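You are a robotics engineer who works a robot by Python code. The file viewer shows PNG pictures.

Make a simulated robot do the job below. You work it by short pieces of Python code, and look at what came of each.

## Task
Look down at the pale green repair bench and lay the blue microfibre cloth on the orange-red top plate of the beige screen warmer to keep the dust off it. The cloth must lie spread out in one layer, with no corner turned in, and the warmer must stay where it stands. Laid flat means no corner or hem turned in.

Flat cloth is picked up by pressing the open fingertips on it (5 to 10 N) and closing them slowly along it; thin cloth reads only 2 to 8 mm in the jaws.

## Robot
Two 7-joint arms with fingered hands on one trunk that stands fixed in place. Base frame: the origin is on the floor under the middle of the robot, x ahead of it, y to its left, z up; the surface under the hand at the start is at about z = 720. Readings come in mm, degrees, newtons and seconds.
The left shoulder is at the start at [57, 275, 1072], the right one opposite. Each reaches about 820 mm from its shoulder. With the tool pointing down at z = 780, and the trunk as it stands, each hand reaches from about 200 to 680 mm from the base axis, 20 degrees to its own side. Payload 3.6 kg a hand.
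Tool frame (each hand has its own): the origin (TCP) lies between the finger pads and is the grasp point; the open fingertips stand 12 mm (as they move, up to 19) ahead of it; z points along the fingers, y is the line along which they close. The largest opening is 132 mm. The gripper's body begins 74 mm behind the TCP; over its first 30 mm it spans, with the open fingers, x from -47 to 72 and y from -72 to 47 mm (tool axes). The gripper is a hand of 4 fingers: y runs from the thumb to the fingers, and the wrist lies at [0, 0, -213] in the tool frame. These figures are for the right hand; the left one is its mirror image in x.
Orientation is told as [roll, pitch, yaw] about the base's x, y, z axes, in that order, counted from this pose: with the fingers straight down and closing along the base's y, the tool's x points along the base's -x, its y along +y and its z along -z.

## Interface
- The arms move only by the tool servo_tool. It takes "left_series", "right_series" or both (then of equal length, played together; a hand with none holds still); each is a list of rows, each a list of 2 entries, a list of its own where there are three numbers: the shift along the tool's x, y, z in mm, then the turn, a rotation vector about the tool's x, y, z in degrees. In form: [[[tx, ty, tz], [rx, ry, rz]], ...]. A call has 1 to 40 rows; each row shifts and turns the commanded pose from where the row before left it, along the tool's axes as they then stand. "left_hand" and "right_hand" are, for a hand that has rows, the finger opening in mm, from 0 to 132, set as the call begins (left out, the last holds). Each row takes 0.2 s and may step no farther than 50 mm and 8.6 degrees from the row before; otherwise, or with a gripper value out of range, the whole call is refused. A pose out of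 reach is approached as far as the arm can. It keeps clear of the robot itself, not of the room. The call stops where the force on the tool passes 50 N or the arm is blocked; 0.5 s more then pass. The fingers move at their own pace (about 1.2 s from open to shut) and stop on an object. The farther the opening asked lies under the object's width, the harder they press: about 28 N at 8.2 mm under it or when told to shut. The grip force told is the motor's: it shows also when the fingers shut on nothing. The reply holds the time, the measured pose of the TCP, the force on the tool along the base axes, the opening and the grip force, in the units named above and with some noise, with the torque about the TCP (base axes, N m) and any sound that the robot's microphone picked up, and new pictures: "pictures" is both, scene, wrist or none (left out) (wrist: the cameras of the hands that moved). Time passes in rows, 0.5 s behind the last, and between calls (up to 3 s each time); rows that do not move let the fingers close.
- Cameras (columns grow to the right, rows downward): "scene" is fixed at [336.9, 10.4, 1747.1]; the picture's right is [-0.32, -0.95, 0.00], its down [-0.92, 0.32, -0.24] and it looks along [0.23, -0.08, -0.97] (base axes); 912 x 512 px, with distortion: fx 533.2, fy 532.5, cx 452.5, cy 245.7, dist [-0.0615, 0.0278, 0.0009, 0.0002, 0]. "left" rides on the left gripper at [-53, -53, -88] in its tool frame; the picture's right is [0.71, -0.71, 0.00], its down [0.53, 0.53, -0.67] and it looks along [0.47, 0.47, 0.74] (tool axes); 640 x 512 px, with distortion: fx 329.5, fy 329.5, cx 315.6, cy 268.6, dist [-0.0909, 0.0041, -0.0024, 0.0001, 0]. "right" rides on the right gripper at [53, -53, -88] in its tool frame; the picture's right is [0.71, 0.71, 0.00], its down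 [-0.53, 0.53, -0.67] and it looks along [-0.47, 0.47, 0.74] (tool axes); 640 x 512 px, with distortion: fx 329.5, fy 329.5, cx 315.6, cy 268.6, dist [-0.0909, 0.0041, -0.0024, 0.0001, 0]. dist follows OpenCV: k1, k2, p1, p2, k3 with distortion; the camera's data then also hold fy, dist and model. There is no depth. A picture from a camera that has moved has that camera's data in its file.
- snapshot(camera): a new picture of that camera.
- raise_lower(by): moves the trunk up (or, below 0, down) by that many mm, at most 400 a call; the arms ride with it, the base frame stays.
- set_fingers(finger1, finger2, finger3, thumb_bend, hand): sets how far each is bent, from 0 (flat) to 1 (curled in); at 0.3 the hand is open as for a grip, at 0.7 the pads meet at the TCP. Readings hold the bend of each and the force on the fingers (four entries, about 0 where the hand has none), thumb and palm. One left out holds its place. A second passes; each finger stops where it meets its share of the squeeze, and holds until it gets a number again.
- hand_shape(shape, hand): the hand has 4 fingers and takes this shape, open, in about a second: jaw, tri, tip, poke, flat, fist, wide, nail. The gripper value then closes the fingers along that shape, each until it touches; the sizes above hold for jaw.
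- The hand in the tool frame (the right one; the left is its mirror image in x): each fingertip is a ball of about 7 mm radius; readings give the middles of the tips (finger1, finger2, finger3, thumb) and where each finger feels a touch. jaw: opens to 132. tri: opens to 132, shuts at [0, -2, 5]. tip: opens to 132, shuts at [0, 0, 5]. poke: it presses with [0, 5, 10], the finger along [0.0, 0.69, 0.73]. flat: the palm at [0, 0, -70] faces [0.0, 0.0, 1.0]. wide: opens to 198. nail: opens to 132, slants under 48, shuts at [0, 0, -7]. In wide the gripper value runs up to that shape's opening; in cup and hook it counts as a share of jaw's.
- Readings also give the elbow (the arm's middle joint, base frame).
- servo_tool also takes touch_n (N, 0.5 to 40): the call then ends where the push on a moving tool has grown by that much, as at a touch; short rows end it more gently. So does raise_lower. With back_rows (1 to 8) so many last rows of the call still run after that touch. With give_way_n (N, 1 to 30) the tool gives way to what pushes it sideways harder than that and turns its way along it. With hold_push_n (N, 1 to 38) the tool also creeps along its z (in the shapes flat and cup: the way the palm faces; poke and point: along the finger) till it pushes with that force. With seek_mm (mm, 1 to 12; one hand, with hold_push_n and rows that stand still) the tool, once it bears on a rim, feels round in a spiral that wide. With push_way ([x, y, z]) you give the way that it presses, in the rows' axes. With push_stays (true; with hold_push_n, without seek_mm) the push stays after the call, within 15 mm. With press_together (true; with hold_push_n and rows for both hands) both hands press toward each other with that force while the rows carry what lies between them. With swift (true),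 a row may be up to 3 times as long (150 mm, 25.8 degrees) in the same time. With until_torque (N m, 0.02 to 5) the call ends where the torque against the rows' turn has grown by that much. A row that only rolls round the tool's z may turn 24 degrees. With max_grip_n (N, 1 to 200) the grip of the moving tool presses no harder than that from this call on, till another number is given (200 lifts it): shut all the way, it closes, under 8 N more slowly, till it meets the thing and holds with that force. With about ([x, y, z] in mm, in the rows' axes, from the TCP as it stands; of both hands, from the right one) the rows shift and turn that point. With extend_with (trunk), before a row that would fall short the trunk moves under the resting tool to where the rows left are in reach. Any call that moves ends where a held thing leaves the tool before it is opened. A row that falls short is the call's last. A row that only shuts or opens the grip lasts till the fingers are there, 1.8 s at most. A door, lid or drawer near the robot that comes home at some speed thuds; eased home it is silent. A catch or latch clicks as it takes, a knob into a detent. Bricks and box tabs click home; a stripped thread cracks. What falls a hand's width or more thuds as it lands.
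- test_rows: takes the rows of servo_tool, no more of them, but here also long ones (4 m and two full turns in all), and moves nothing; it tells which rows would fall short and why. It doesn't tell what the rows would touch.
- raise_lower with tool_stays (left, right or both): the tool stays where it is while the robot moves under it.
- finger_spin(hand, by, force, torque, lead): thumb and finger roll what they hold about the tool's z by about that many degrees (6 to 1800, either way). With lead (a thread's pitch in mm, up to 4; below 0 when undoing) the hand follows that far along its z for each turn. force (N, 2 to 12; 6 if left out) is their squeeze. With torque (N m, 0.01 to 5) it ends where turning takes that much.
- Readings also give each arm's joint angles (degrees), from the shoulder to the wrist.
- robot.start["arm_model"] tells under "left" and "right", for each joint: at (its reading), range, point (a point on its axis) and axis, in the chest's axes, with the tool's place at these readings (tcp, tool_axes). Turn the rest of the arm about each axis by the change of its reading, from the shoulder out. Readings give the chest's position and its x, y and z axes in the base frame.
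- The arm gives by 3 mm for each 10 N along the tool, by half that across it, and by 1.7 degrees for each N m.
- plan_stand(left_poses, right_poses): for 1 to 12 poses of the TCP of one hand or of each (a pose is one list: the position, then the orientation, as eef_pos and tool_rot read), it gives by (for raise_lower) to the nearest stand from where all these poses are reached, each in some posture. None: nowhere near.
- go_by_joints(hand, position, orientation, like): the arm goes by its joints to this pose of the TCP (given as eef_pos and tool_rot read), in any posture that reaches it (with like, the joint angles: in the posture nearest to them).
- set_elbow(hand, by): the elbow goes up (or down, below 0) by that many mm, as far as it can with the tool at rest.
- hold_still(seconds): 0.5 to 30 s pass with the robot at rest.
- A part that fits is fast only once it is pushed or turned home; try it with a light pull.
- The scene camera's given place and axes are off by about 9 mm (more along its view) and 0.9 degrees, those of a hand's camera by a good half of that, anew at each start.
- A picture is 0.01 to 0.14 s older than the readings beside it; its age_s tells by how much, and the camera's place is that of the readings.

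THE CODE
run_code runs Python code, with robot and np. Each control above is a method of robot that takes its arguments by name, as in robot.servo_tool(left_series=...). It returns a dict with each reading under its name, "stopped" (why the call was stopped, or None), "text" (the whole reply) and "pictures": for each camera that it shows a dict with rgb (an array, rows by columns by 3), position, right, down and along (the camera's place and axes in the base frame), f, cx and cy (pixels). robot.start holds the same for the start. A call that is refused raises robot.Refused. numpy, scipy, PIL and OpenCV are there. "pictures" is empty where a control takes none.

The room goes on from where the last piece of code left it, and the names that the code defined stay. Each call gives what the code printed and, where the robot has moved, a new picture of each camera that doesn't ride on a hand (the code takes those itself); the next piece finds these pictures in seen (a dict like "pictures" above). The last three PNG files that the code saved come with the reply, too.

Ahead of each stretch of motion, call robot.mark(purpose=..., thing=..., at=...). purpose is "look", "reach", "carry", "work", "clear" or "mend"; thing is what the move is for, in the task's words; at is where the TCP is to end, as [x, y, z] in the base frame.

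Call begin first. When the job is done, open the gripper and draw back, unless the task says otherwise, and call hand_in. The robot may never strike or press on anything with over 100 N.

Request:
begin()

```text
The code runs in /workdir/runs/start0.
time_s: 0.0
left_eef_pos: [532.4, 170.3, 1095.0]
left_tool_rot: [0.0, 0.1, 0.0]
left_wrist_force: [-0.1, 0.3, 0.6]
left_wrist_torque: [-0.01, 0.02, -0.03]
left_grip_width: 131.8
left_grip_force: 0.0
left_shape: jaw
left_bend: [0.3, 0.3, 0.3, 0.3]
left_finger forces: [0.0, 0.1, 0.1, 0.0, 0.0, 0.0]
left_fingertips: [[-73.1, 0.3, 4.6], [0.5, 72.6, 5.3], [73.7, -0.2, 5.0], [0.2, -73.0, 5.1]]
left_joint angles: [109.3, 43.1, -62.7, 64.4, -78.0, 113.8, -40.5]
left_elbow: [337.6, 353.5, 1188.6]
right_eef_pos: [525.2, -274.8, 1018.8]
right_tool_rot: [0.0, 0.2, -0.1]
right_wrist_force: [-0.4, 0.7, 0.1]
right_wrist_torque: [-0.02, 0.0, 0.02]
right_grip_width: 131.5
right_grip_force: 0.1
right_shape: jaw
right_bend: [0.3, 0.3, 0.3, 0.3]
right_finger forces: [0.0, 0.2, 0.1, 0.1, 0.0, 0.1]
right_fingertips: [[71.4, 0.3, 5.4], [-0.3, 72.4, 4.4], [-71.8, -0.3, 4.8], [0.5, -73.7, 5.5]]
right_joint angles: [88.7, 55.4, -48.2, 80.6, 92.2, -115.2, -44.4]
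right_elbow: [320.6, -441.1, 1107.9]
trunk travel left (down, up): [-325.0, 351.0]
chest position: [17.7, 0.6, 1048.1]
chest axes: [[0.9969, -0.0002, -0.079], [0.0002, 1.0, 0.0], [0.079, 0.0, 0.9969]]
at 0 s; pictures: scene
```

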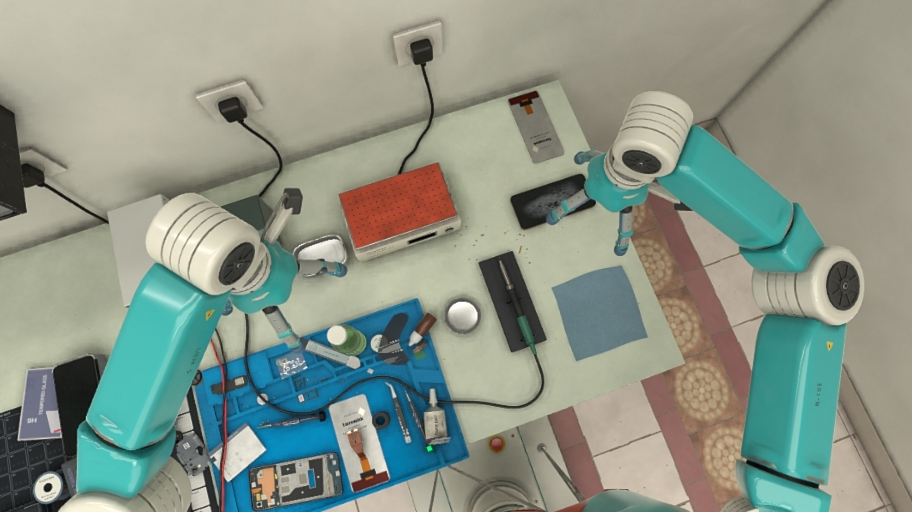

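```python
import numpy as np, cv2
from PIL import Image
print(robot.start.keys())
sc=robot.snapshot(camera='scene')
print(sc.keys())
S=sc['pictures']['scene']
print({k:v for k,v in S.items() if k!='rgb'})
im=Image.fromarray(S['rgb'])
im.crop((320,130,700,400)).resize((1520,1080),Image.BICUBIC).save('sc0.png')
r=robot.snapshot(camera='right'); R0=r['pictures']['right']; Image.fromarray(R0['rgb']).resize((1280,1024),Image.BICUBIC).save('r0.png')
l=robot.snapshot(camera='left'); L0=l['pictures']['left']; Image.fromarray(L0['rgb']).resize((1280,1024),Image.BICUBIC).save('l0.png')
print({k:v for k,v in R0.items() if k!='rgb'})
print({k:v for k,v in L0.items() if k!='rgb'})
print(robot.start['arm_model'])
```

```text
dict_keys(['stopped', 'text', 'time_s', 'left_eef_pos', 'left_tool_rot', 'left_wrist_force', 'left_wrist_torque', 'left_grip_width', 'left_grip_force', 'left_shape', 'left_bend', 'left_finger forces', 'left_fingertips', 'left_joint angles', 'left_elbow', 'right_eef_pos', 'right_tool_rot', 'right_wrist_force', 'right_wrist_torque', 'right_grip_width', 'right_grip_force', 'right_shape', 'right_bend', 'right_finger forces', 'right_fingertips', 'right_joint angles', 'right_elbow', 'trunk travel left (down, up)', 'chest position', 'chest axes', 'pictures', 'arm_model'])
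dict_keys(['stopped', 'text', 'taken', 'pictures'])
{'position': array([ 336.9,   10.4, 1747.1]), 'right': array([-0.3246, -0.9459,  0.    ]), 'down': array([-0.9185,  0.3152, -0.2388]), 'along': array([ 0.2259, -0.0775, -0.9711]), 'f': 533.2, 'cx': 452.5, 'cy': 245.7, 'fy': 532.5, 'dist': array([-0.0615,  0.0278,  0.0009,  0.0002,  0.    ]), 'model': 'radial', 'age_s': 0.055}
{'position': array([ 470.6, -329.1, 1105. ]), 'right': array([-0.7071,  0.7071, -0.    ]), 'down': array([0.5271, 0.5271, 0.6667]), 'along': array([ 0.4714,  0.4713, -0.7454]), 'f': 329.5, 'cx': 315.6, 'cy': 268.6, 'fy': 329.5, 'dist': array([-0.0909,  0.0041, -0.0024,  0.0001,  0.    ]), 'model': 'radial', 'age_s': 0.034}
{'position': array([ 584.7,  117.8, 1183.2]), 'right': array([-7.067e-01, -7.075e-01, -3.000e-04]), 'down': array([-0.5263,  0.5254,  0.6685]), 'along': array([-0.4728,  0.4726, -0.7437]), 'f': 329.5, 'cx': 315.6, 'cy': 268.6, 'fy': 329.5, 'dist': array([-0.0909,  0.0041, -0.0024,  0.0001,  0.    ]), 'model': 'radial', 'age_s': 0.036}
{'left': {'at': [109.3, 43.14, -62.74, 64.4, -78.01, 113.8, -40.54], 'range': [[-66.0, 170.0], [-23.0, 147.0], [-147.0, 147.0], [2.0, 144.0], [-164.0, 164.0], [-115.0, 115.0], [-172.0, 172.0]], 'point': [[18.7, 214.6, 1.4], [37.7, 274.7, 27.0], [117.0, 305.6, 65.8], [308.6, 350.7, 165.0], [379.8, 307.0, 213.5], [489.7, 170.8, 301.5], [494.0, 170.8, 246.7]], 'axis': [[0.0003, -0.9553, -0.2955], [-0.3315, -0.2789, 0.9013], [-0.8482, -0.3303, -0.4142], [0.4839, -0.1651, -0.8594], [-0.5608, 0.6954, -0.4494], [0.7577, 0.6499, 0.06], [-0.0791, 0.0001, 0.9969]], 'slides': [False, False, False, False, False, False, False], 'tcp': [506.5, 170.8, 89.3], 'tool_axes': [[-0.9969, 0.0001, -0.0791], [0.0001, 1.0, -0.0001], [0.0791, -0.0001, -0.9969]]}, 'right': {'at':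 [88.67, 55.4, -48.21, 80.64, 92.18, -115.22, -44.43], 'range': [[-66.0, 170.0], [-23.0, 147.0], [-147.0, 147.0], [2.0, 144.0], [-164.0, 164.0], [-115.0, 115.0], [-172.0, 172.0]], 'point': [[18.7, -214.6, 1.4], [38.8, -276.8, 20.2], [112.3, -332.6, 35.8], [297.7, -440.9, 85.3], [373.1, -402.0, 131.7], [490.1, -275.4, 224.6], [494.4, -275.5, 169.8]], 'axis': [[-0.0003, -0.9553, 0.2955], [-0.0222, -0.2955, -0.9551], [0.7854, -0.5963, 0.1662], [-0.3957, -0.2771, 0.8756], [0.5974, 0.6464, 0.4746], [0.712, -0.6998, 0.0569], [0.0792, -0.0005, -0.9969]], 'slides': [False, False, False, False, False, False, False], 'tcp': [507.0, -275.5, 12.4], 'tool_axes': [[-0.9969, -0.0003, -0.0792], [-0.0003, 1.0, -0.0005], [0.0792, -0.0005, -0.9969]]}}
at 0 s; pictures: sc0.png, r0.png, l0.png
```

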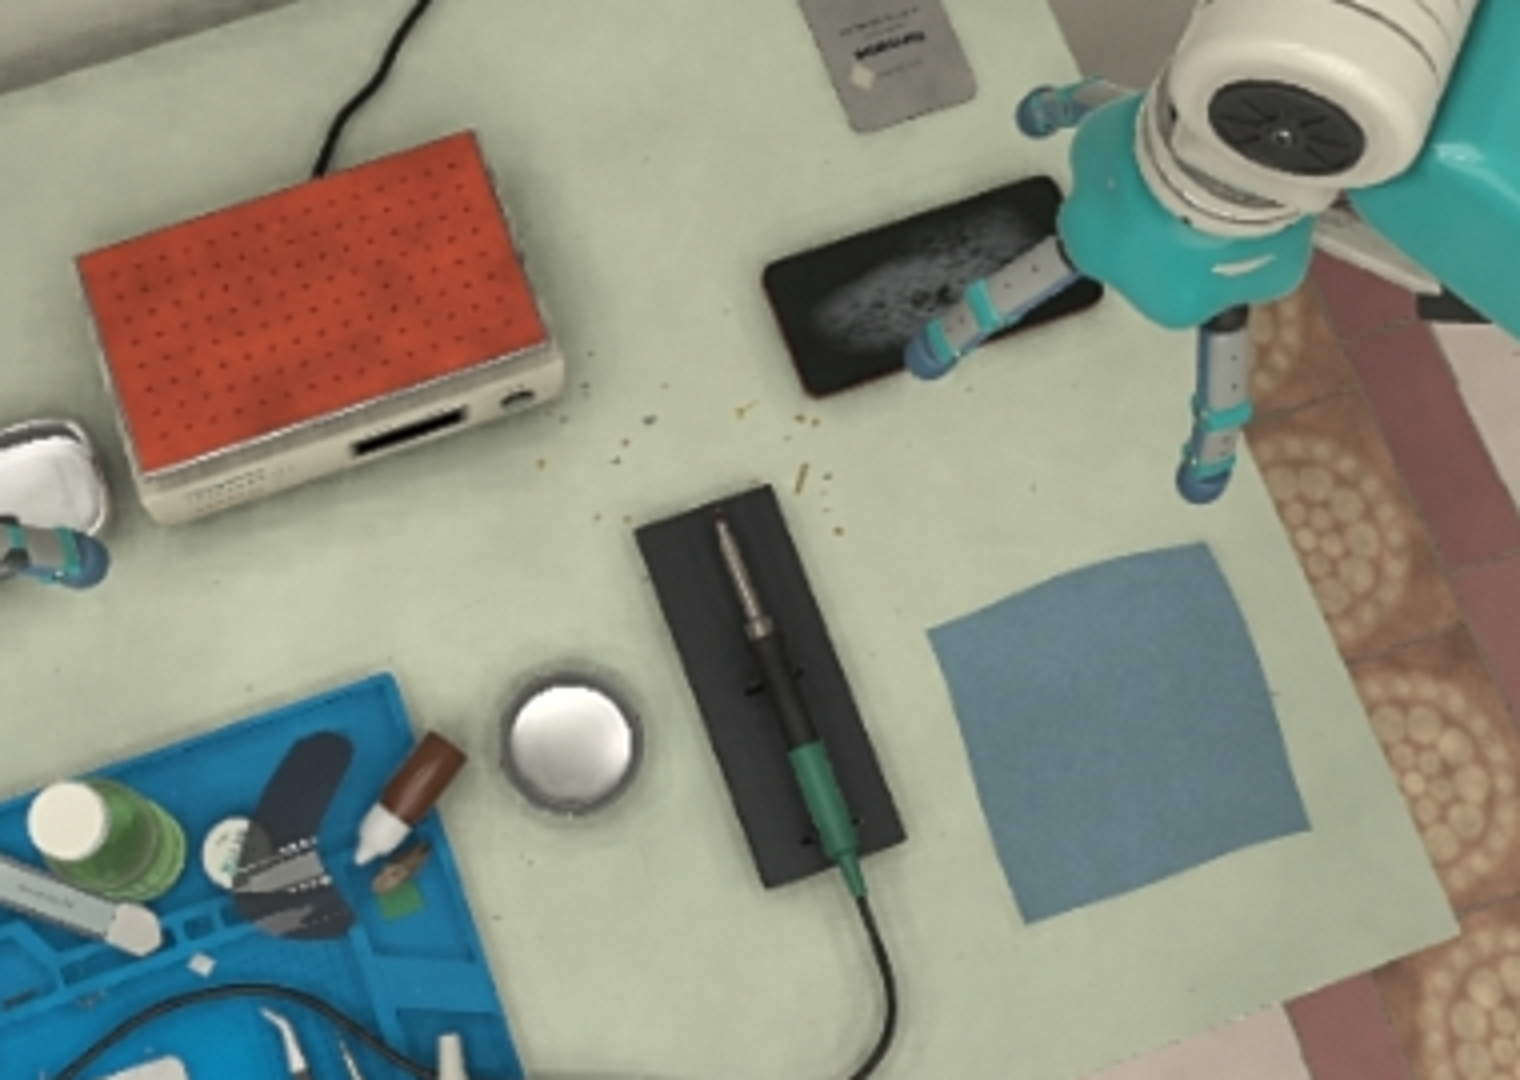

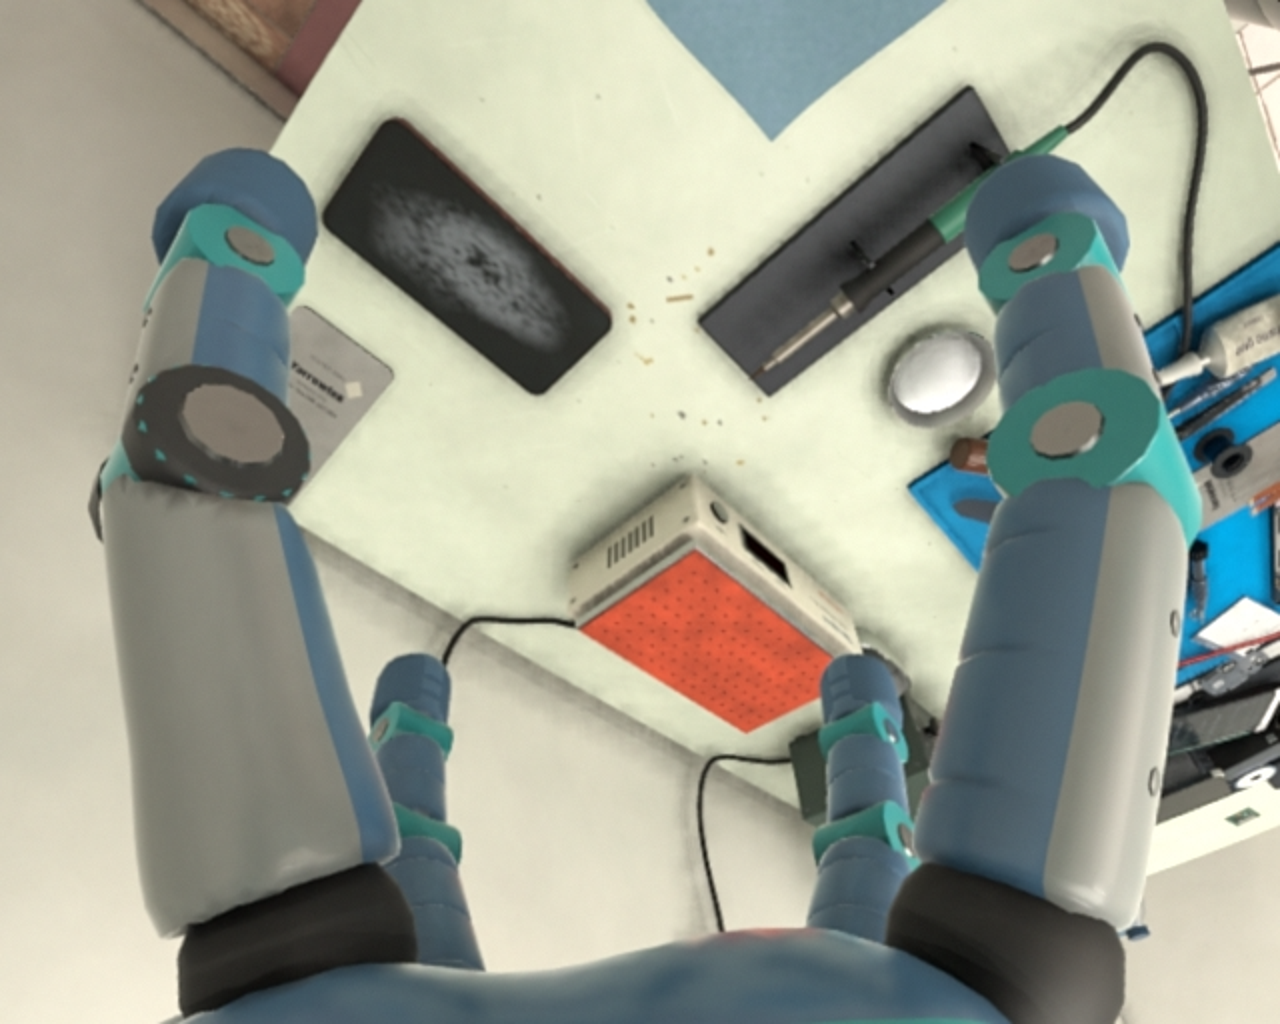

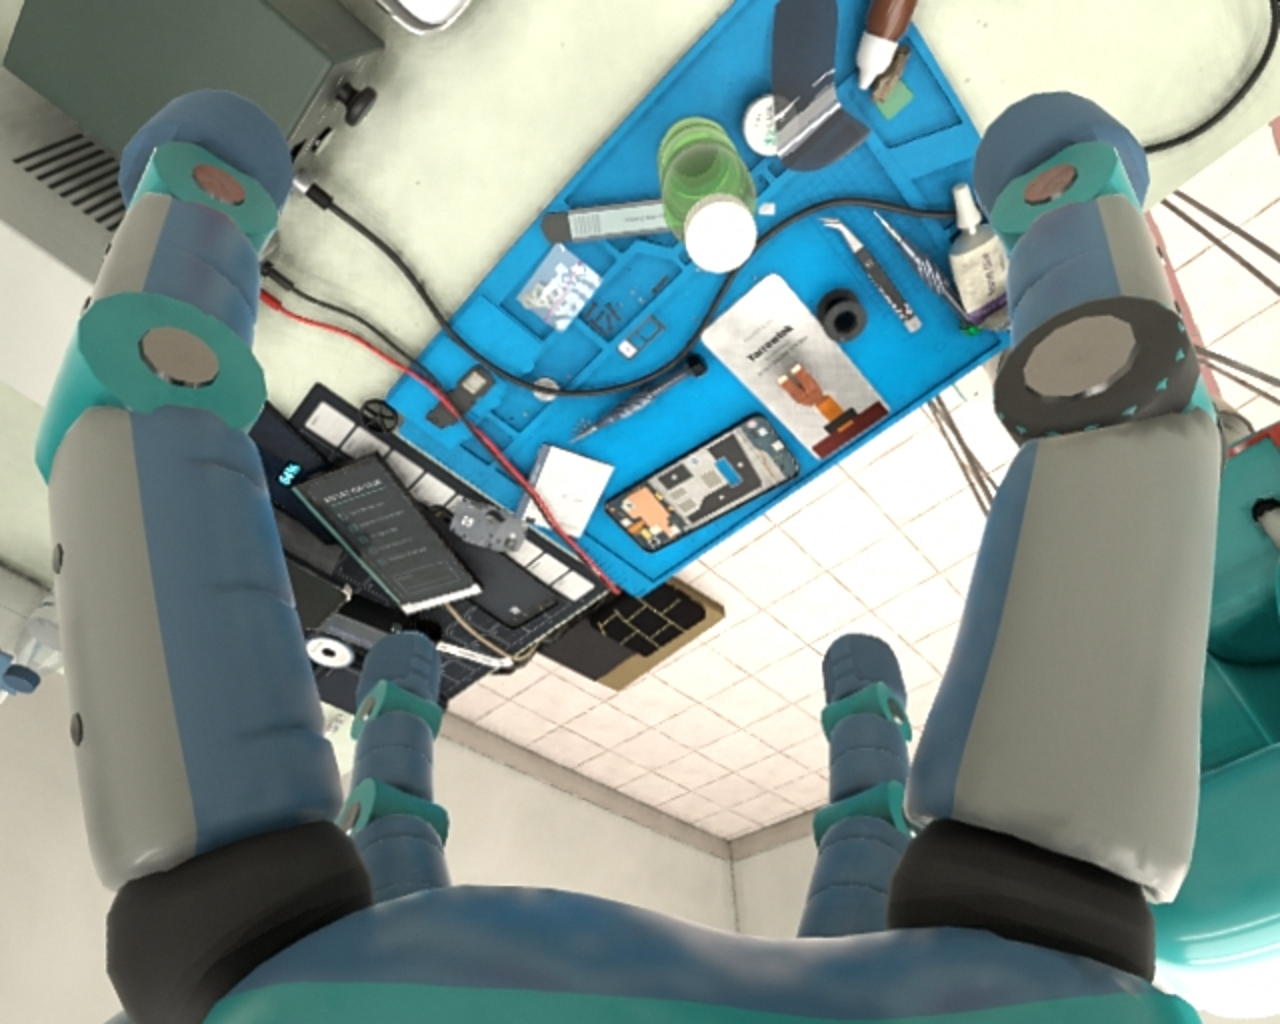

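```python
def ray(P,u,v):
    K=np.array([[P['f'],0,P['cx']],[0,P.get('fy',P['f']),P['cy']],[0,0,1.]])
    p=cv2.undistortPointsIter(np.array([[[u,v]]],float),K,np.array(P['dist'],float),None,None,(cv2.TERM_CRITERIA_COUNT|cv2.TERM_CRITERIA_EPS,50,1e-9))[0,0]
    d=p[0]*P['right']+p[1]*P['down']+P['along']
    return np.array(P['position'],float),d/np.linalg.norm(d)
def onz(P,u,v,z):
    o,d=ray(P,u,v); return o+d*(z-o[2])/d[2]
def proj(P,X):
    X=np.atleast_2d(np.array(X,float))-P['position']
    c=np.stack([X@P['right'],X@P['down'],X@P['along']],1)
    K=np.array([[P['f'],0,P['cx']],[0,P.get('fy',P['f']),P['cy']],[0,0,1.]])
    return cv2.projectPoints(c,np.zeros(3),np.zeros(3),K,np.array(P['dist'],float))[0][:,0]
def tri(obs):
    A=np.zeros((3,3));b=np.zeros(3);rs=[]
    for P,u,v in obs:
        o,d=ray(P,u,v);M=np.eye(3)-np.outer(d,d);A+=M;b+=M@o;rs.append((o,d))
    X=np.linalg.solve(A,b)
    return X.round(1),[round(float(np.linalg.norm(np.cross(X-o,d))),1) for o,d in rs]
def s(x,y): return (320+(x+.5)/4-.5,130+(y+.5)/4-.5)
def h(x,y): return ((x+.5)/2-.5,(y+.5)/2-.5)
print('plate')
print('near right',tri([(S,*s(549,338)),(R0,*h(697,548))]))
print('far right',tri([(S,*s(472,131)),(R0,*h(579,629))]))
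print('far left',tri([(S,*s(78,259)),(R0,*h(746,733))]))
print('cloth FL',tri([(S,*s(927,631)),(R0,*h(772,142))]))
print('stand FL',tri([(S,*s(635,530)),(R0,*h(770,396))]))
print('stand FR',tri([(S,*s(771,484)),(R0,*h(698,322))]))
print('stand NR',tri([(S,*s(906,838)),(R0,*h(971,86))]))
print('crumb',tri([(S,*s(541,464)),(R0,*h(740,462))]))
print('crumb',tri([(S,*s(838,531)),(R0,*h(711,252))]))
for n,p in dict(FL=(927,631),FR=(1206,541),NR=(1311,828),NL=(1027,925),benchcorner=(1460,934)).items():
    print(n,onz(S,*s(*p),720).round(1))
for z in (780,790,800):
  print(z,[onz(S,*s(*p),z).round(0) for p in [(549,338),(472,131),(78,259),(143,474)]])
```

```text
plate
near right (array([627.1, -97.4, 796.4]), [14.3, 14.3])
far right (array([734.6, -98.9, 800.8]), [14.3, 14.3])
far left (array([739.6,  99.4, 794.1]), [16.5, 16.5])
cloth FL (array([ 451.1, -228.1,  700.8]), [15.6, 15.6])
stand FL (array([ 544.1, -110.4,  719.9]), [16.1, 16.1])
stand FR (array([ 543.9, -182.2,  721. ]), [16.1, 16.1])
stand NR (array([ 356.9, -178.7,  700.2]), [13.9, 13.9])
crumb (array([592.3, -79.5, 716.2]), [16.7, 16.7])
crumb (array([ 512.6, -206. ,  709.2]), [16.0, 16.0])
FL [ 434.  -226.8  720. ]
FR [ 430.7 -374.3  720. ]
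NR [ 284.2 -367.1  720. ]
NL [ 287.1 -220.4  720. ]
benchcorner [ 214.4 -415.   720. ]
780 [array([618., -95., 780.]), array([729., -94., 780.]), array([729., 106., 780.]), array([616., 106., 780.])]
790 [array([615., -94., 790.]), array([725., -93., 790.]), array([725., 105., 790.]), array([614., 105., 790.])]
800 [array([612., -92., 800.]), array([721., -92., 800.]), array([721., 104., 800.]), array([611., 105., 800.])]
at 0 s; pictures: none, as the robot has not moved
```

```python
for poses in ([[670,50,800,0,0,0]],[[670,-45,800,0,0,0]],[[670,50,800,0,-15,0]],[[670,50,800,0,-25,0]],[[670,50,800,0,0,0],[360,-255,730,0,0,0],[670,-90,900,0,0,0]],[[670,50,800,0,-15,0],[360,-255,730,0,0,0],[670,-90,900,0,-15,0]],[[625,0,800,0,0,0]],[[745,0,915,0,-30,0]],[[715,0,800,0,0,0]]):
    try:
        r=robot.plan_stand(right_poses=poses); print(poses,r['text'])
    except Exception as e: print(poses,'ERR',e)
from scipy.spatial.transform import Rotation as Rot
R_home=np.diag([-1.,1,-1])
def Rof(rpy): return Rot.from_euler('xyz',rpy,degrees=True).as_matrix()@R_home
st=robot.start
from PIL import ImageDraw
Z=6
def crop(P,box,Z,pts=[],name=None):
    im=Image.fromarray(P['rgb']).crop(box).resize(((box[2]-box[0])*Z,(box[3]-box[1])*Z),Image.BICUBIC)
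    d=ImageDraw.Draw(im)
    for u,v in pts:
        x=(u+.5-box[0])*Z-.5;y=(v+.5-box[1])*Z-.5
        d.ellipse((x-3,y-3,x+3,y+3),outline=(255,255,0))
    if name: im.save(name)
    return im
tips={}
for hd in('left','right'):
    tips[hd]=np.array(st[hd+'_eef_pos'])+np.array(st[hd+'_fingertips'])@Rof(st[hd+'_tool_rot']).T
    print(hd,tips[hd].round(1),proj(S,tips[hd]).round(1))
crop(S,(520,120,680,280),6,proj(S,tips['right']),'a.png')
crop(S,(200,200,380,380),6,proj(S,tips['left']),'b.png')
crop(R0,(0,0,640,512),2,proj(R0,tips['right']),'c.png')
print(proj(R0,tips['right']),proj(L0,tips['left']))
```

```text
[[670, 50, 800, 0, 0, 0]] by: None
[[670, -45, 800, 0, 0, 0]] by: None
[[670, 50, 800, 0, -15, 0]] by: None
[[670, 50, 800, 0, -25, 0]] by: None
[[670, 50, 800, 0, 0, 0], [360, -255, 730, 0, 0, 0], [670, -90, 900, 0, 0, 0]] by: None
[[670, 50, 800, 0, -15, 0], [360, -255, 730, 0, 0, 0], [670, -90, 900, 0, -15, 0]] by: None
[[625, 0, 800, 0, 0, 0]] by: None
[[745, 0, 915, 0, -30, 0]] by: None
[[715, 0, 800, 0, 0, 0]] by: None
left [[ 605.5  170.6 1090.3]
 [ 531.9  242.9 1089.7]
 [ 458.7  170.1 1090.1]
 [ 532.2   97.3 1089.9]] [[268.4 215.4]
 [227.6 286.4]
 [297.9 323. ]
 [337.9 249.6]]
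right [[ 453.8 -274.4 1013.6]
 [ 525.6 -202.4 1014.4]
 [ 597.  -275.2 1013.7]
 [ 524.6 -348.5 1013.3]] [[613.8 230.4]
 [549.1 200.6]
 [576.7 143.1]
 [640.6 171.4]]
[[500.16416749 118.8591494 ]
 [422.92905741 343.36966385]
 [206.92249889 340.91977597]
 [124.52474236 109.95808988]] [[123.66044438 100.82359556]
 [207.49212869 334.02601708]
 [425.69171064 335.2313385 ]
 [505.70114358 100.57368911]]
at 0 s; pictures: scene, a.png, b.png, c.png
```

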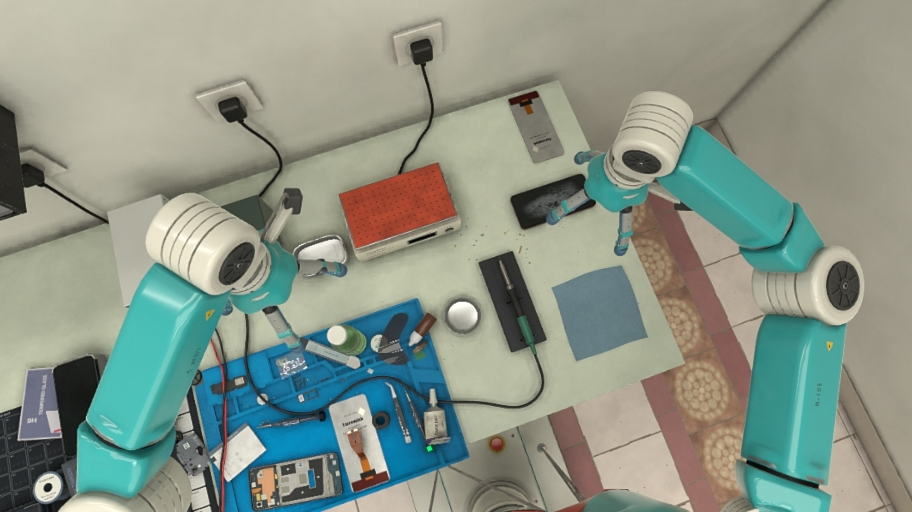

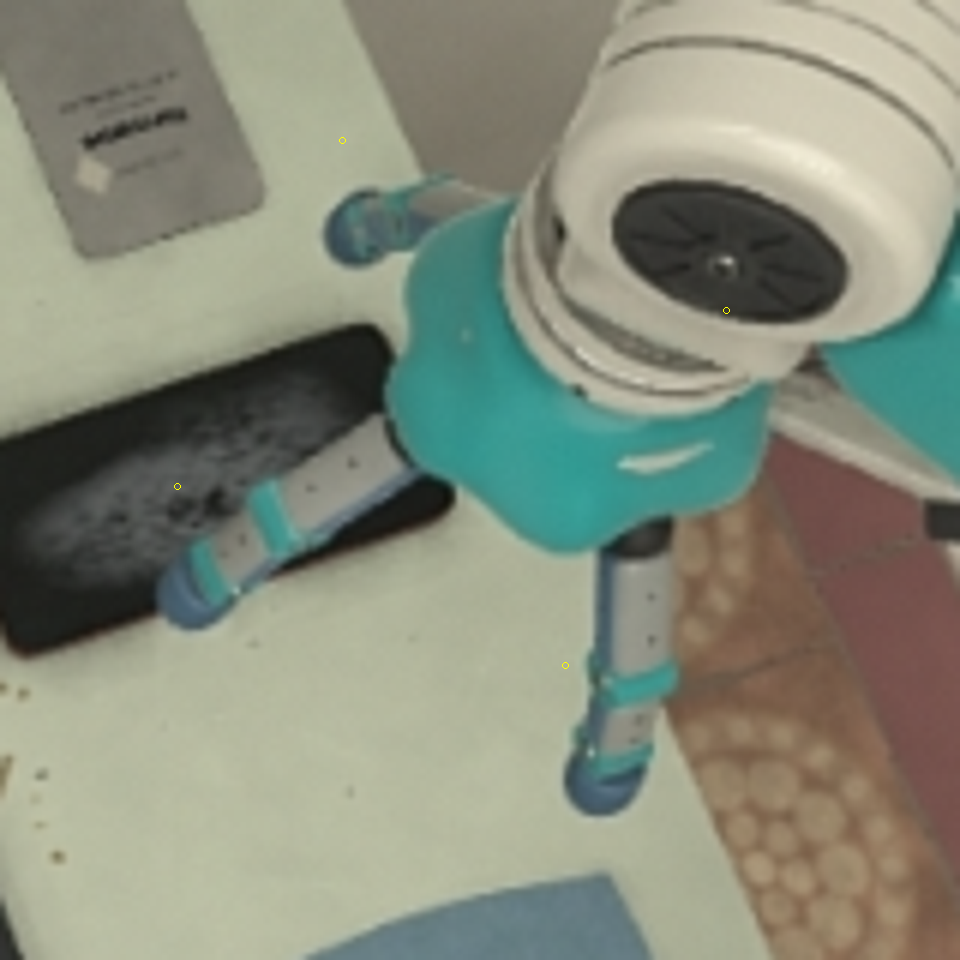

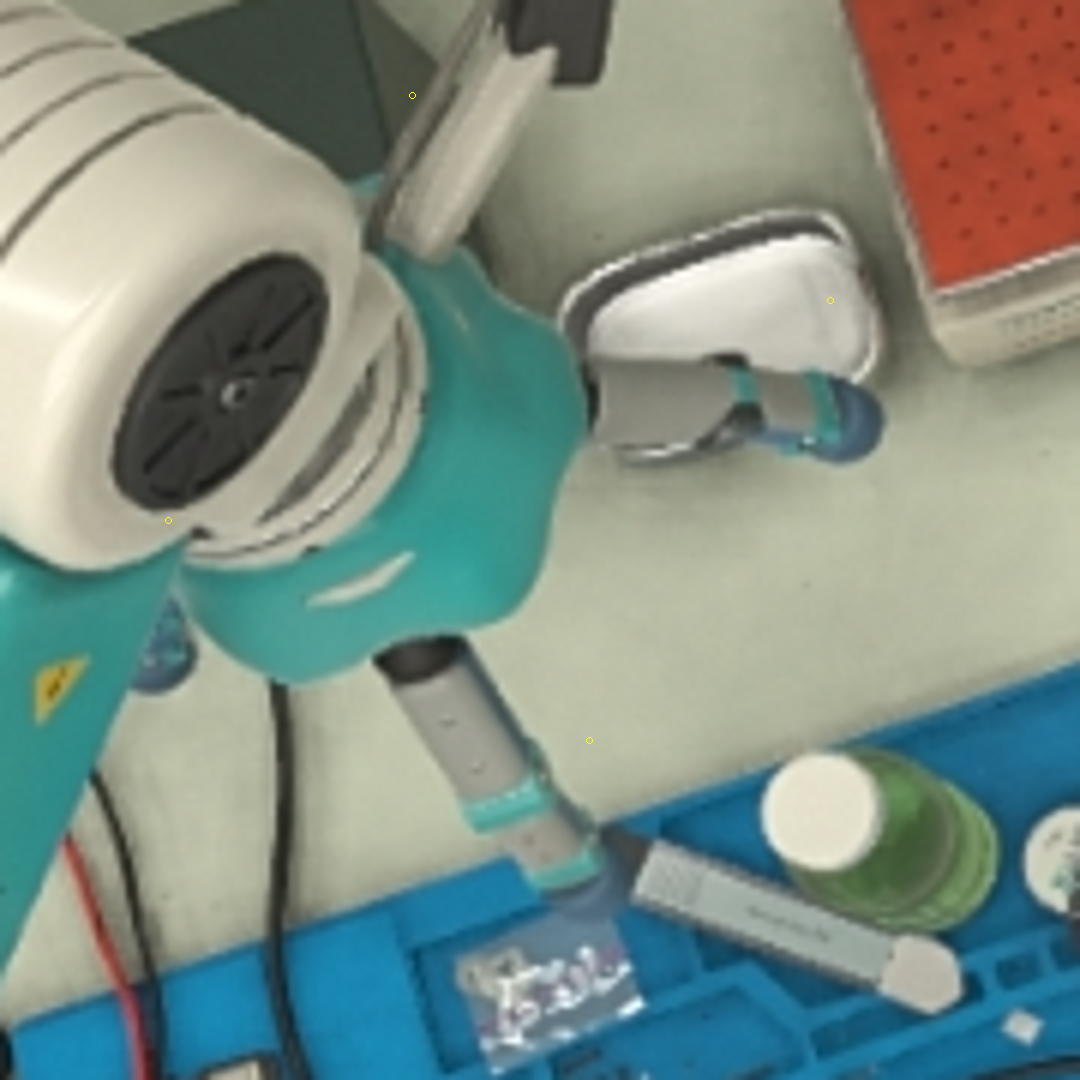

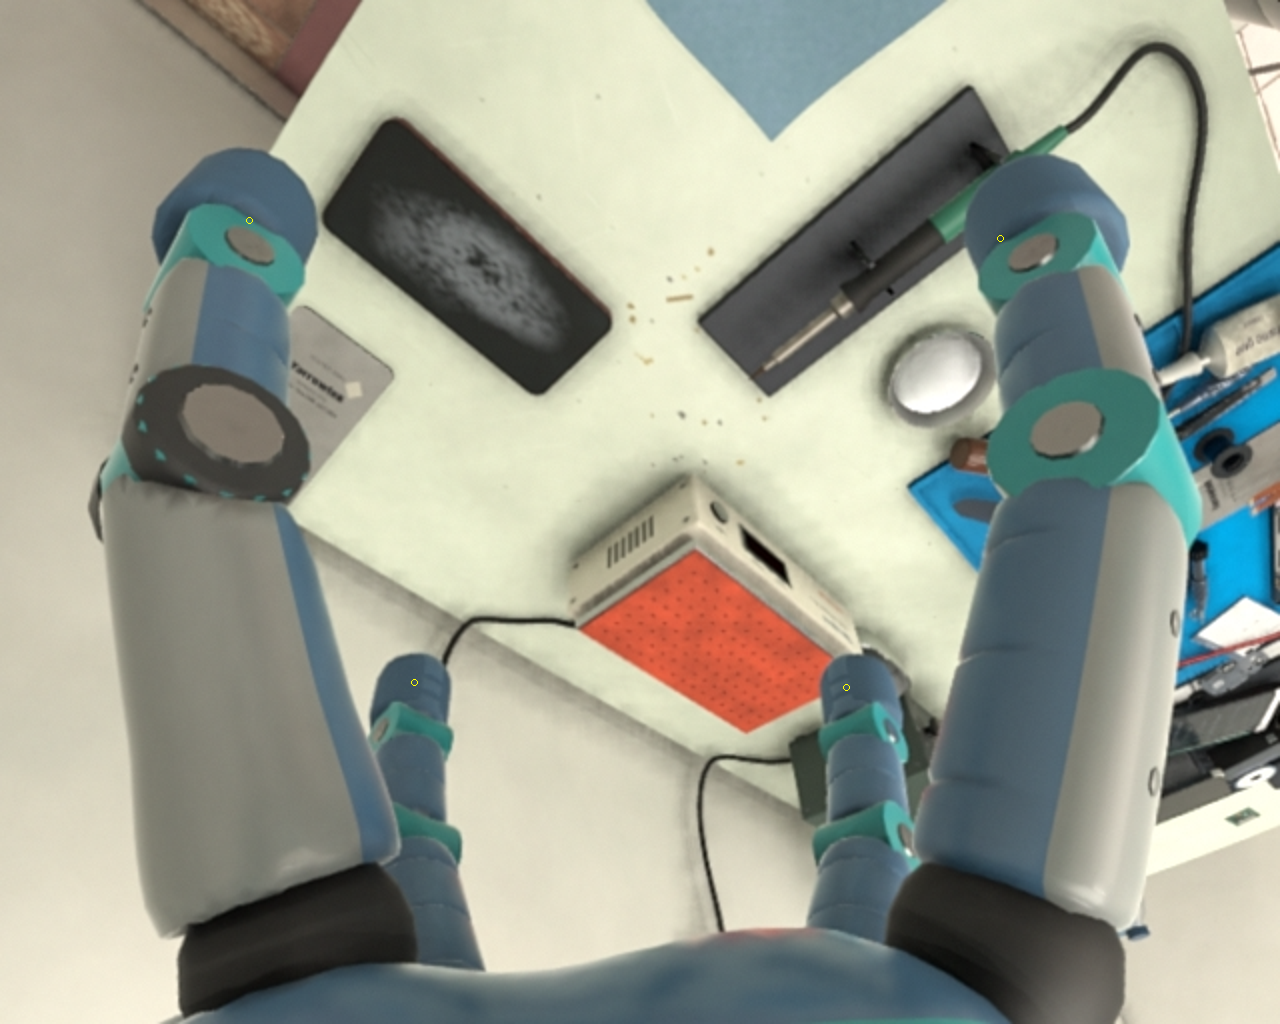

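```python
from scipy.optimize import least_squares
def corr(P,p):
    # p: rotvec (deg) and shift (mm) in the camera's own axes
    Q=dict(P); M=np.stack([P['right'],P['down'],P['along']],1)
    M2=M@Rot.from_rotvec(np.radians(p[:3])).as_matrix()
    Q['right'],Q['down'],Q['along']=M2.T; Q['position']=P['position']+M@p[3:6]
    return Q
def cz(box,Z): return lambda x,y:(box[0]+(x+.5)/Z-.5,box[1]+(y+.5)/Z-.5)
a=cz((520,120),6); b=cz((200,200),6)
known=[('S',tips['right'][0],a(603,778),1),('S',tips['right'][1],a(194,594),1),('S',tips['right'][2],a(360,231),1),
 ('S',tips['left'][3],b(843,420),1),('S',tips['left'][2],b(586,882),1.3),('S',tips['left'][1],b(154,651),1.3),
 ('R',tips['right'][0],h(1045,235),6),('R',tips['right'][3],h(236,230),6),('R',tips['right'][1],h(858,690),3),('R',tips['right'][2],h(412,690),3)]
pairs=[('pNR',s(549,338),h(697,548),None),('pFR',s(472,131),h(579,629),None),('pFL',s(78,259),h(746,733),None),
 ('cFL',s(927,631),h(772,142),721),('sFL',s(635,530),h(770,396),None),('sFR',s(771,484),h(698,322),None),('sNR',s(906,838),h(971,86),None),
 ('c1',s(541,464),h(740,462),720),('c2',s(838,531),h(711,252),720),('c3',s(648,420),h(682,414),720),('c4',s(801,478),h(679,298),720),('c5',s(1033,487),h(598,96),720),('mat',s(390,674),h(907,487),None)]
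X0=np.array([tri([(S,*p[1]),(R0,*p[2])])[0] for p in pairs])
def res(x):
    C={'S':corr(S,x[:6]),'R':corr(R0,x[6:12])}; zb=x[12]; X=x[13:].reshape(-1,3); r=[]
    r+=list(x[:3]/.7)+list(x[3:6]/np.array([6,6,9]))+list(x[6:9]/.4)+list(x[9:12]/3.5)+[(zb)/5]
    for c,P,uv,sg in known: r+=list((proj(C[c],P)[0]-uv)/sg)
    for p,Xi in zip(pairs,X):
        r+=list((proj(C['S'],Xi)[0]-p[1])/.6)+list((proj(C['R'],Xi)[0]-p[2])/.8)
        if p[3]: r.append((Xi[2]-p[3]-zb)/1.)
    r+=[(X[0,2]-X[1,2])/.5,(X[0,2]-X[2,2])/.5]
    return np.array(r)
sol=least_squares(res,np.r_[np.zeros(13),X0.ravel()])
x=sol.x; print(x[:13].round(2),sol.cost)
for p,Xi in zip(pairs,x[13:].reshape(-1,3)): print(p[0],Xi.round(1))
cS=x[:6];cR=x[6:12]; Sc=corr(S,cS); zb=720+x[12]; zp=x[15]
for n,p in dict(FL=(927,631),FR=(1206,541),NR=(1311,828),NL=(1027,925),Lmid=(975,775),benchcorner=(1460,934)).items():
    print(n,onz(Sc,*s(*p),zb).round(1))
print([onz(Sc,*s(*p),zp).round(0) for p in [(549,338),(472,131),(78,259),(143,474)]])
print(robot.plan_stand(right_poses=[[360,-255,730,0,0,0]])['text'])
for xx in (500,550,600,650):
    print(xx,[robot.plan_stand(right_poses=[[xx,yy,800,0,0,0]])['text'] for yy in(-100,0,50)])
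for pt in (-15,-25,-35,-45,15):
    print(pt,[robot.plan_stand(right_poses=[[695,yy,800,0,pt,0]])['text'] for yy in(-100,-45,0,50)])
```

```text
[ 1.390e+00 -2.600e-01  3.800e-01 -2.900e-01 -8.420e+00  1.314e+01
 -8.000e-02  1.000e-02 -4.000e-02 -1.650e+00 -1.280e+00  3.180e+00
 -1.420e+00] 15.062575949544275
pNR [645.  -99.3 794.7]
pFR [756.6 -99.3 794.7]
pFL [757.6  96.8 794.7]
cFL [ 468.7 -230.7  719.7]
sFL [ 561.1 -114.4  725.1]
sFR [ 560.9 -185.1  725.5]
sNR [ 379.  -183.9  724.3]
c1 [609.9 -82.9 718.5]
c2 [ 529.3 -208.9  718.6]
c3 [ 613.3 -140.9  718.4]
c4 [ 560.5 -201.6  718.5]
c5 [ 517.9 -308.2  718.6]
mat [534.7  20.7 720.4]
FL [ 468.4 -231.5  718.6]
FR [ 464.3 -378.3  718.6]
NR [ 318.9 -369.   718.6]
NL [ 322.5 -223.6  718.6]
Lmid [ 395.9 -227.1  718.6]
benchcorner [ 249.6 -415.3  718.6]
[array([ 646., -100.,  795.]), array([ 757., -100.,  795.]), array([757.,  97., 795.]), array([646.,  98., 795.])]
by: 0.0
500 ['by: 0.0', 'by: -100.0', 'by: -100.0']
550 ['by: -100.0', 'by: -100.0', 'by: None']
600 ['by: -100.0', 'by: None', 'by: None']
650 ['by: None', 'by: None', 'by: None']
-15 ['by: None', 'by: None', 'by: None', 'by: None']
-25 ['by: -200.0', 'by: -200.0', 'by: None', 'by: None']
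-35 ['by: -200.0', 'by: -200.0', 'by: -200.0', 'by: None']
-45 ['by: -200.0', 'by: -200.0', 'by: -200.0', 'by: -200.0']
15 ['by: None', 'by: None', 'by: None', 'by: None']
at 0 s; pictures: scene
```

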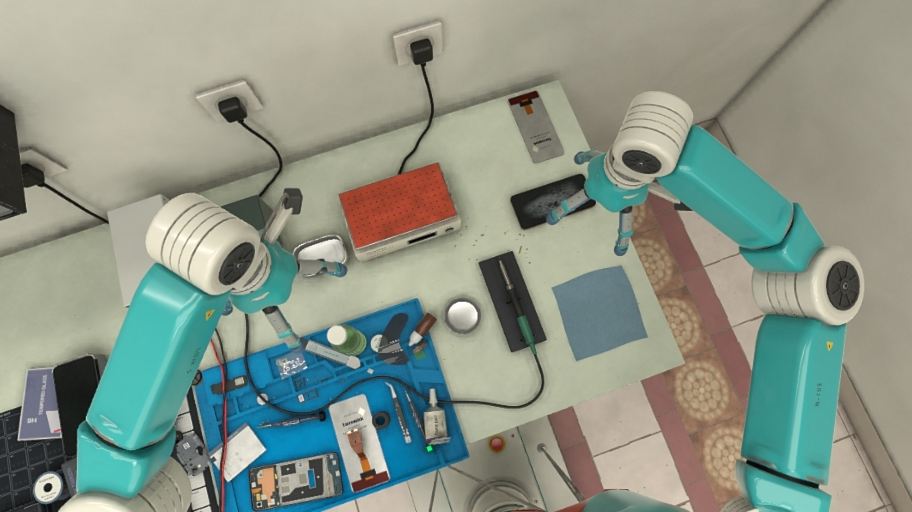

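```python
from scipy.spatial.transform import Slerp
def pose_of(r,hd='right'): return np.array(r[hd+'_eef_pos'],float),Rof(r[hd+'_tool_rot'])
def rows_between(p0,R0_,way):
    rows=[];p,R=p0,R0_
    for q,Q in way:
        rows.append([(R.T@(np.array(q)-p)).round(3).tolist(),np.degrees(Rot.from_matrix(R.T@Q).as_rotvec()).round(3).tolist()]); p,R=np.array(q,float),Q
    return rows
def Rl(lean,yaw=90,az=0):
    # fingers lean 'lean' degrees toward azimuth az (0 = ahead)
    ax=np.array([np.sin(np.radians(az)),-np.cos(np.radians(az)),0])
    return Rot.from_rotvec(ax*np.radians(lean)).as_matrix()@Rof([0,0,yaw])
def rpy(R): return Rot.from_matrix(R@R_home.T).as_euler('xyz',degrees=True).round(2).tolist()
p0,Q0=pose_of(robot.start)
print(Rl(30)[:,2])
for yaw in(90,-90):
    print(robot.test_rows(right_series=rows_between(p0,Q0,[([345,-296,735],Rl(0,yaw))]))['text'])
for P,leans in (([645,0,803],(15,25,35,45)),([700,0,860],(30,45,60)),([765,0,915],(50,65,80))):
  for ln in leans:
    t=robot.test_rows(right_series=rows_between(p0,Q0,[([345,-296,735],Rl(0)),([400,-296,900],Rl(10)),(P,Rl(ln))]))['text']
    print(P,ln,t,'|',robot.plan_stand(right_poses=[P+rpy(Rl(ln))])['text'])
```

```text
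[ 0.5        0.        -0.8660254]
every row is in reach
right fingertips at the last pose, as now bent (base frame): [[345.0, -369.0, 730.0], [273.0, -297.0, 730.0], [345.0, -225.0, 730.0], [418.0, -297.0, 730.0]]
every row is in reach
right fingertips at the last pose, as now bent (base frame): [[345.0, -225.0, 730.0], [417.0, -297.0, 730.0], [345.0, -369.0, 730.0], [272.0, -297.0, 730.0]]
[645, 0, 803] 15 every row is in reach
right fingertips at the last pose, as now bent (base frame): [[645.0, -73.0, 799.0], [576.0, -1.0, 780.0], [645.0, 71.0, 799.0], [716.0, 0.0, 818.0]] | by: None
[645, 0, 803] 25 every row is in reach
right fingertips at the last pose, as now bent (base frame): [[646.0, -73.0, 800.0], [581.0, -1.0, 769.0], [646.0, 71.0, 799.0], [712.0, 0.0, 831.0]] | by: -200.0
[645, 0, 803] 35 every row is in reach
right fingertips at the last pose, as now bent (base frame): [[647.0, -73.0, 800.0], [588.0, -1.0, 758.0], [647.0, 71.0, 800.0], [706.0, 0.0, 842.0]] | by: -200.0
[645, 0, 803] 45 every row is in reach
right fingertips at the last pose, as now bent (base frame): [[648.0, -73.0, 801.0], [597.0, -1.0, 749.0], [647.0, 71.0, 800.0], [699.0, 0.0, 852.0]] | by: -200.0
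[700, 0, 860] 30 every row is in reach
right fingertips at the last pose, as now bent (base frame): [[701.0, -72.0, 857.0], [639.0, -1.0, 821.0], [701.0, 72.0, 857.0], [764.0, 0.0, 894.0]] | by: None
[700, 0, 860] 45 every row is in reach
right fingertips at the last pose, as now bent (base frame): [[702.0, -72.0, 858.0], [652.0, -1.0, 807.0], [702.0, 72.0, 858.0], [754.0, 0.0, 910.0]] | by: -100.0
[700, 0, 860] 60 every row is in reach
right fingertips at the last pose, as now bent (base frame): [[703.0, -72.0, 859.0], [667.0, -1.0, 796.0], [703.0, 72.0, 859.0], [739.0, 0.0, 922.0]] | by: -200.0
[765, 0, 915] 50 right hand would fall short: row 3 (row 3: the arm is stretched; short by 7.0 mm and 1.0 degrees; the last pose is in reach with the trunk moved by -50.0 mm; with extend_with the robot looks for a place from which the rows are in reach)
right fingertips at the last pose, as now bent (base frame): [[768.0, -72.0, 913.0], [721.0, 0.0, 858.0], [767.0, 72.0, 913.0], [814.0, 0.0, 969.0]] | by: None
[765, 0, 915] 65 every row is in reach
right fingertips at the last pose, as now bent (base frame): [[768.0, -72.0, 914.0], [738.0, 0.0, 849.0], [768.0, 72.0, 914.0], [799.0, 0.0, 981.0]] | by: -100.0
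[765, 0, 915] 80 every row is in reach
right fingertips at the last pose, as now bent (base frame): [[769.0, -72.0, 916.0], [756.0, 0.0, 845.0], [768.0, 72.0, 916.0], [781.0, 0.0, 988.0]] | by: -200.0
at 0 s; pictures: scene
```

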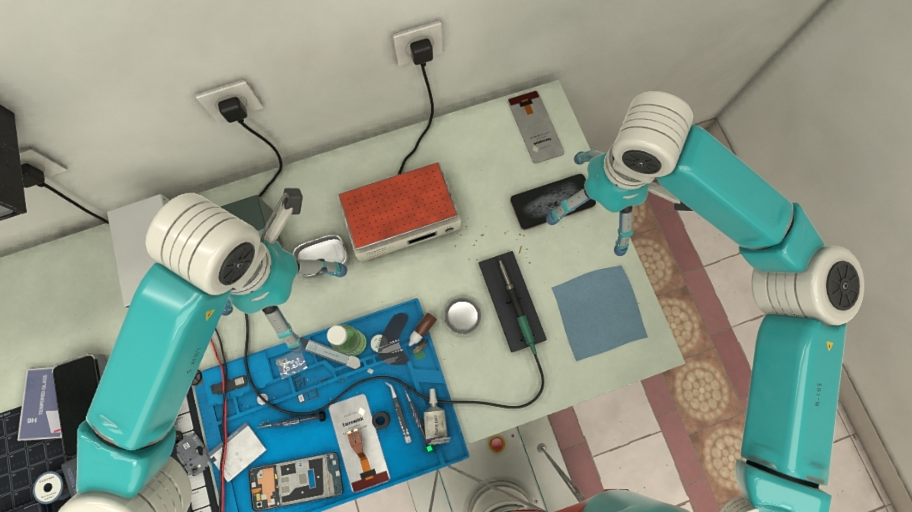

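```python
def ok(P,R):
    t=robot.test_rows(right_series=rows_between(p0,Q0,[([345,-296,735],Rl(0)),([400,-296,900],Rl(10)),(P,R)]))['text']
    return t.startswith('every')
for P in ([630,0,803],[645,0,803],[665,0,803],[680,0,815],[700,0,803],[700,0,860],[730,0,880],[750,0,900],[775,0,915],[700,-45,803],[700,50,803]):
    out=[]
    for az in (0,25):
        for ln in range(0,80,5):
            if ok(P,Rl(ln,90,az)): out.append(ln);break
        else: out.append(None)
    print(P,out)
# wall: bench's far edge
print(onz(Sc,556,80,zb),onz(Sc,400,127,zb),onz(Sc,421,50,800))
```

```text
[630, 0, 803] [10, 10]
[645, 0, 803] [15, 15]
[665, 0, 803] [25, 20]
[680, 0, 815] [25, 25]
[700, 0, 803] [35, 30]
[700, 0, 860] [30, 30]
[730, 0, 880] [40, 35]
[750, 0, 900] [50, 45]
[775, 0, 915] [60, 50]
[700, -45, 803] [25, 25]
[700, 50, 803] [45, 35]
[ 890.03099    -414.42016946  718.57548517] [893.92768147 -59.35288057 718.57548517] [1003.01457432 -147.46905078  800.        ]
at 0 s; pictures: scene
```

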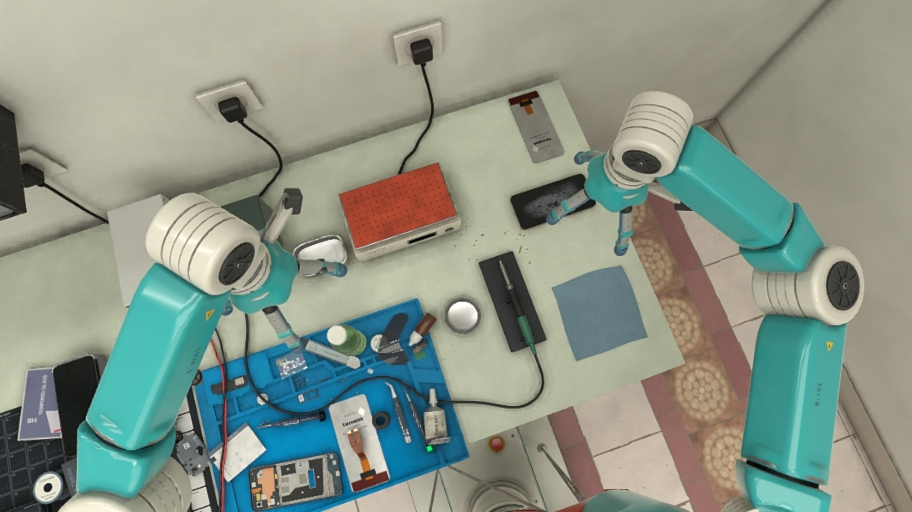

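```python
def cloth_mask(rgb):
    f=rgb.astype(float); r,g,b=f[...,0],f[...,1],f[...,2]
    return ((b-r)>12)&(r>45)&((b-g)<45)&(g>r)
m=cloth_mask(S['rgb']); m[:255]=0;m[370:]=0;m[:,:540]=0;m[:,660:]=0
cs=max(cv2.findContours(m.astype(np.uint8),cv2.RETR_EXTERNAL,cv2.CHAIN_APPROX_NONE)[0],key=len)[:,0]
W=np.array([onz(Sc,u,v,zb+1) for u,v in cs])
for yy in (-235,-265,-296,-325,-355):
    k=abs(W[:,1]-yy)<3; print(yy,W[k,0].min().round(1),W[k,0].max().round(1))
print(cv2.minAreaRect(W[:,:2].astype(np.float32)))
Y=-90
way=[([349,-297,775],Rl(0,Y)),([349,-297,732],Rl(0,Y)),([380,-297,870],Rl(0,Y)),([520,-220,950],Rl(25,Y)),([700,-60,950],Rl(50,Y)),([775,0,925],Rl(62,Y)),([750,0,890],Rl(54,Y)),([700,0,845],Rl(38,Y)),([665,0,815],Rl(26,Y)),([640,0,805],Rl(18,Y))]
print(robot.test_rows(right_series=rows_between(p0,Q0,way))['text'])
```

```text
-235 323.9 467.9
-265 322.4 469.2
-296 322.0 471.1
-325 322.8 470.7
-355 321.3 466.4
((396.57574462890625, -301.0869140625), (151.9646453857422, 150.75596618652344), 88.03641510009766)
every row is in reach
right fingertips at the last pose, as now bent (base frame): [[640.0, 71.0, 801.0], [709.0, 0.0, 824.0], [641.0, -73.0, 801.0], [571.0, -1.0, 779.0]]
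at 0 s; pictures: scene
```

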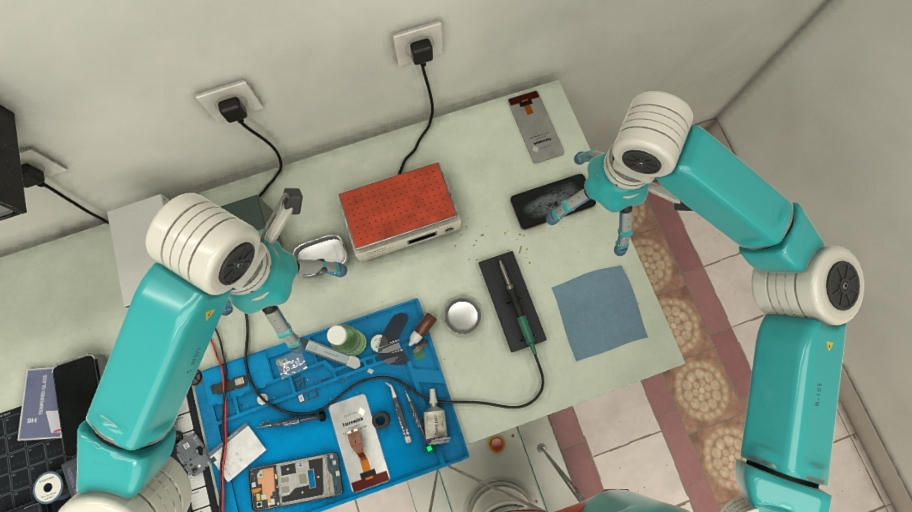

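```python
from scipy.interpolate import PchipInterpolator, CubicSpline
def plan(p,R,way,vmax=35,wmax=7.5,ease=True):
    Ps=np.array([p]+[np.array(w[0],float) for w in way]); Rs=Rot.from_matrix(np.array([R]+[w[1] for w in way]))
    d=np.maximum(np.linalg.norm(np.diff(Ps,axis=0),axis=1)/vmax,np.degrees((Rs[:-1].inv()*Rs[1:]).magnitude())/wmax)+1e-6
    T=np.r_[0,np.cumsum(d)]; f=PchipInterpolator(T,Ps); sl=Slerp(T,Rs)
    n=int(np.ceil(T[-1]))+(2 if ease else 0)
    while True:
        w=np.ones(n)
        if ease and n>=5: w[[0,-1]]=.35;w[[1,-2]]=.75
        t=np.minimum(np.cumsum(w)/w.sum()*T[-1],T[-1])
        rows=rows_between(p,R,[(f(ti),sl(ti).as_matrix()) for ti in t])
        if max(np.linalg.norm(r[0]) for r in rows)<49 and max(np.linalg.norm(r[1]) for r in rows)<8.5: return rows
        n+=1
def show(r):
    for k in ('stopped','time_s','right_eef_pos','right_tool_rot','right_wrist_force','right_grip_width','right_grip_force','right_fingertips','right_finger forces','right_joint angles','chest position'): print(k,r[k])
def go(way,vmax=35,wmax=7.5,ease=True,**kw):
    global last
    rows=plan(*pose_of(last),way,vmax,wmax,ease)
    last=robot.servo_tool(right_series=rows,**kw); print(len(rows),'rows'); show(last); return last
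def wrist(name,pts=[]):
    P=corr(robot.snapshot(camera='right')['pictures']['right'],cR)
    crop(P,(0,0,640,512),2,proj(P,pts) if len(pts) else [],name); return P
robot.mark(purpose='reach',thing='blue microfibre cloth',at=[348,-297,732])
last=robot.hand_shape(shape='tip',hand='right'); show(last)
go([([365,-295,850],Rl(0,-70)),([348,-297,765],Rl(0,-92))],right_hand=28)
R1=wrist('w.png',W[::8])
```

```text
stopped None
time_s 0.9
right_eef_pos [525.1, -274.7, 1019.0]
right_tool_rot [0.0, 0.2, -0.1]
right_wrist_force [-0.6, -0.9, -0.4]
right_grip_width 131.6
right_grip_force 0.0
right_fingertips [[94.2, 0.2, -8.4], [-0.3, 72.4, 4.4], [-94.3, 0.4, -8.6], [0.5, -73.7, 5.5]]
right_finger forces [0.1, 0.0, 0.0, 0.1, 0.0, 0.1]
right_joint angles [88.7, 55.4, -48.2, 80.6, 92.2, -115.3, -44.4]
chest position [17.7, 0.6, 1048.1]
15 rows
stopped None
time_s 4.9
right_eef_pos [347.4, -299.0, 765.8]
right_tool_rot [0.0, 0.0, -92.0]
right_wrist_force [-0.7, 0.1, 0.0]
right_grip_width 28.2
right_grip_force 0.1
right_fingertips [[97.0, 0.3, -10.0], [-0.6, 20.5, 5.2], [-95.4, 0.3, -9.4], [-0.5, -21.9, 5.3]]
right_finger forces [0.1, 0.0, 0.0, 0.0, 0.0, 0.0]
right_joint angles [58.8, 76.3, -67.5, 130.5, 77.6, -78.7, 70.0]
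chest position [15.8, -0.5, 1053.1]
at 5 s; pictures: scene, w.png
```

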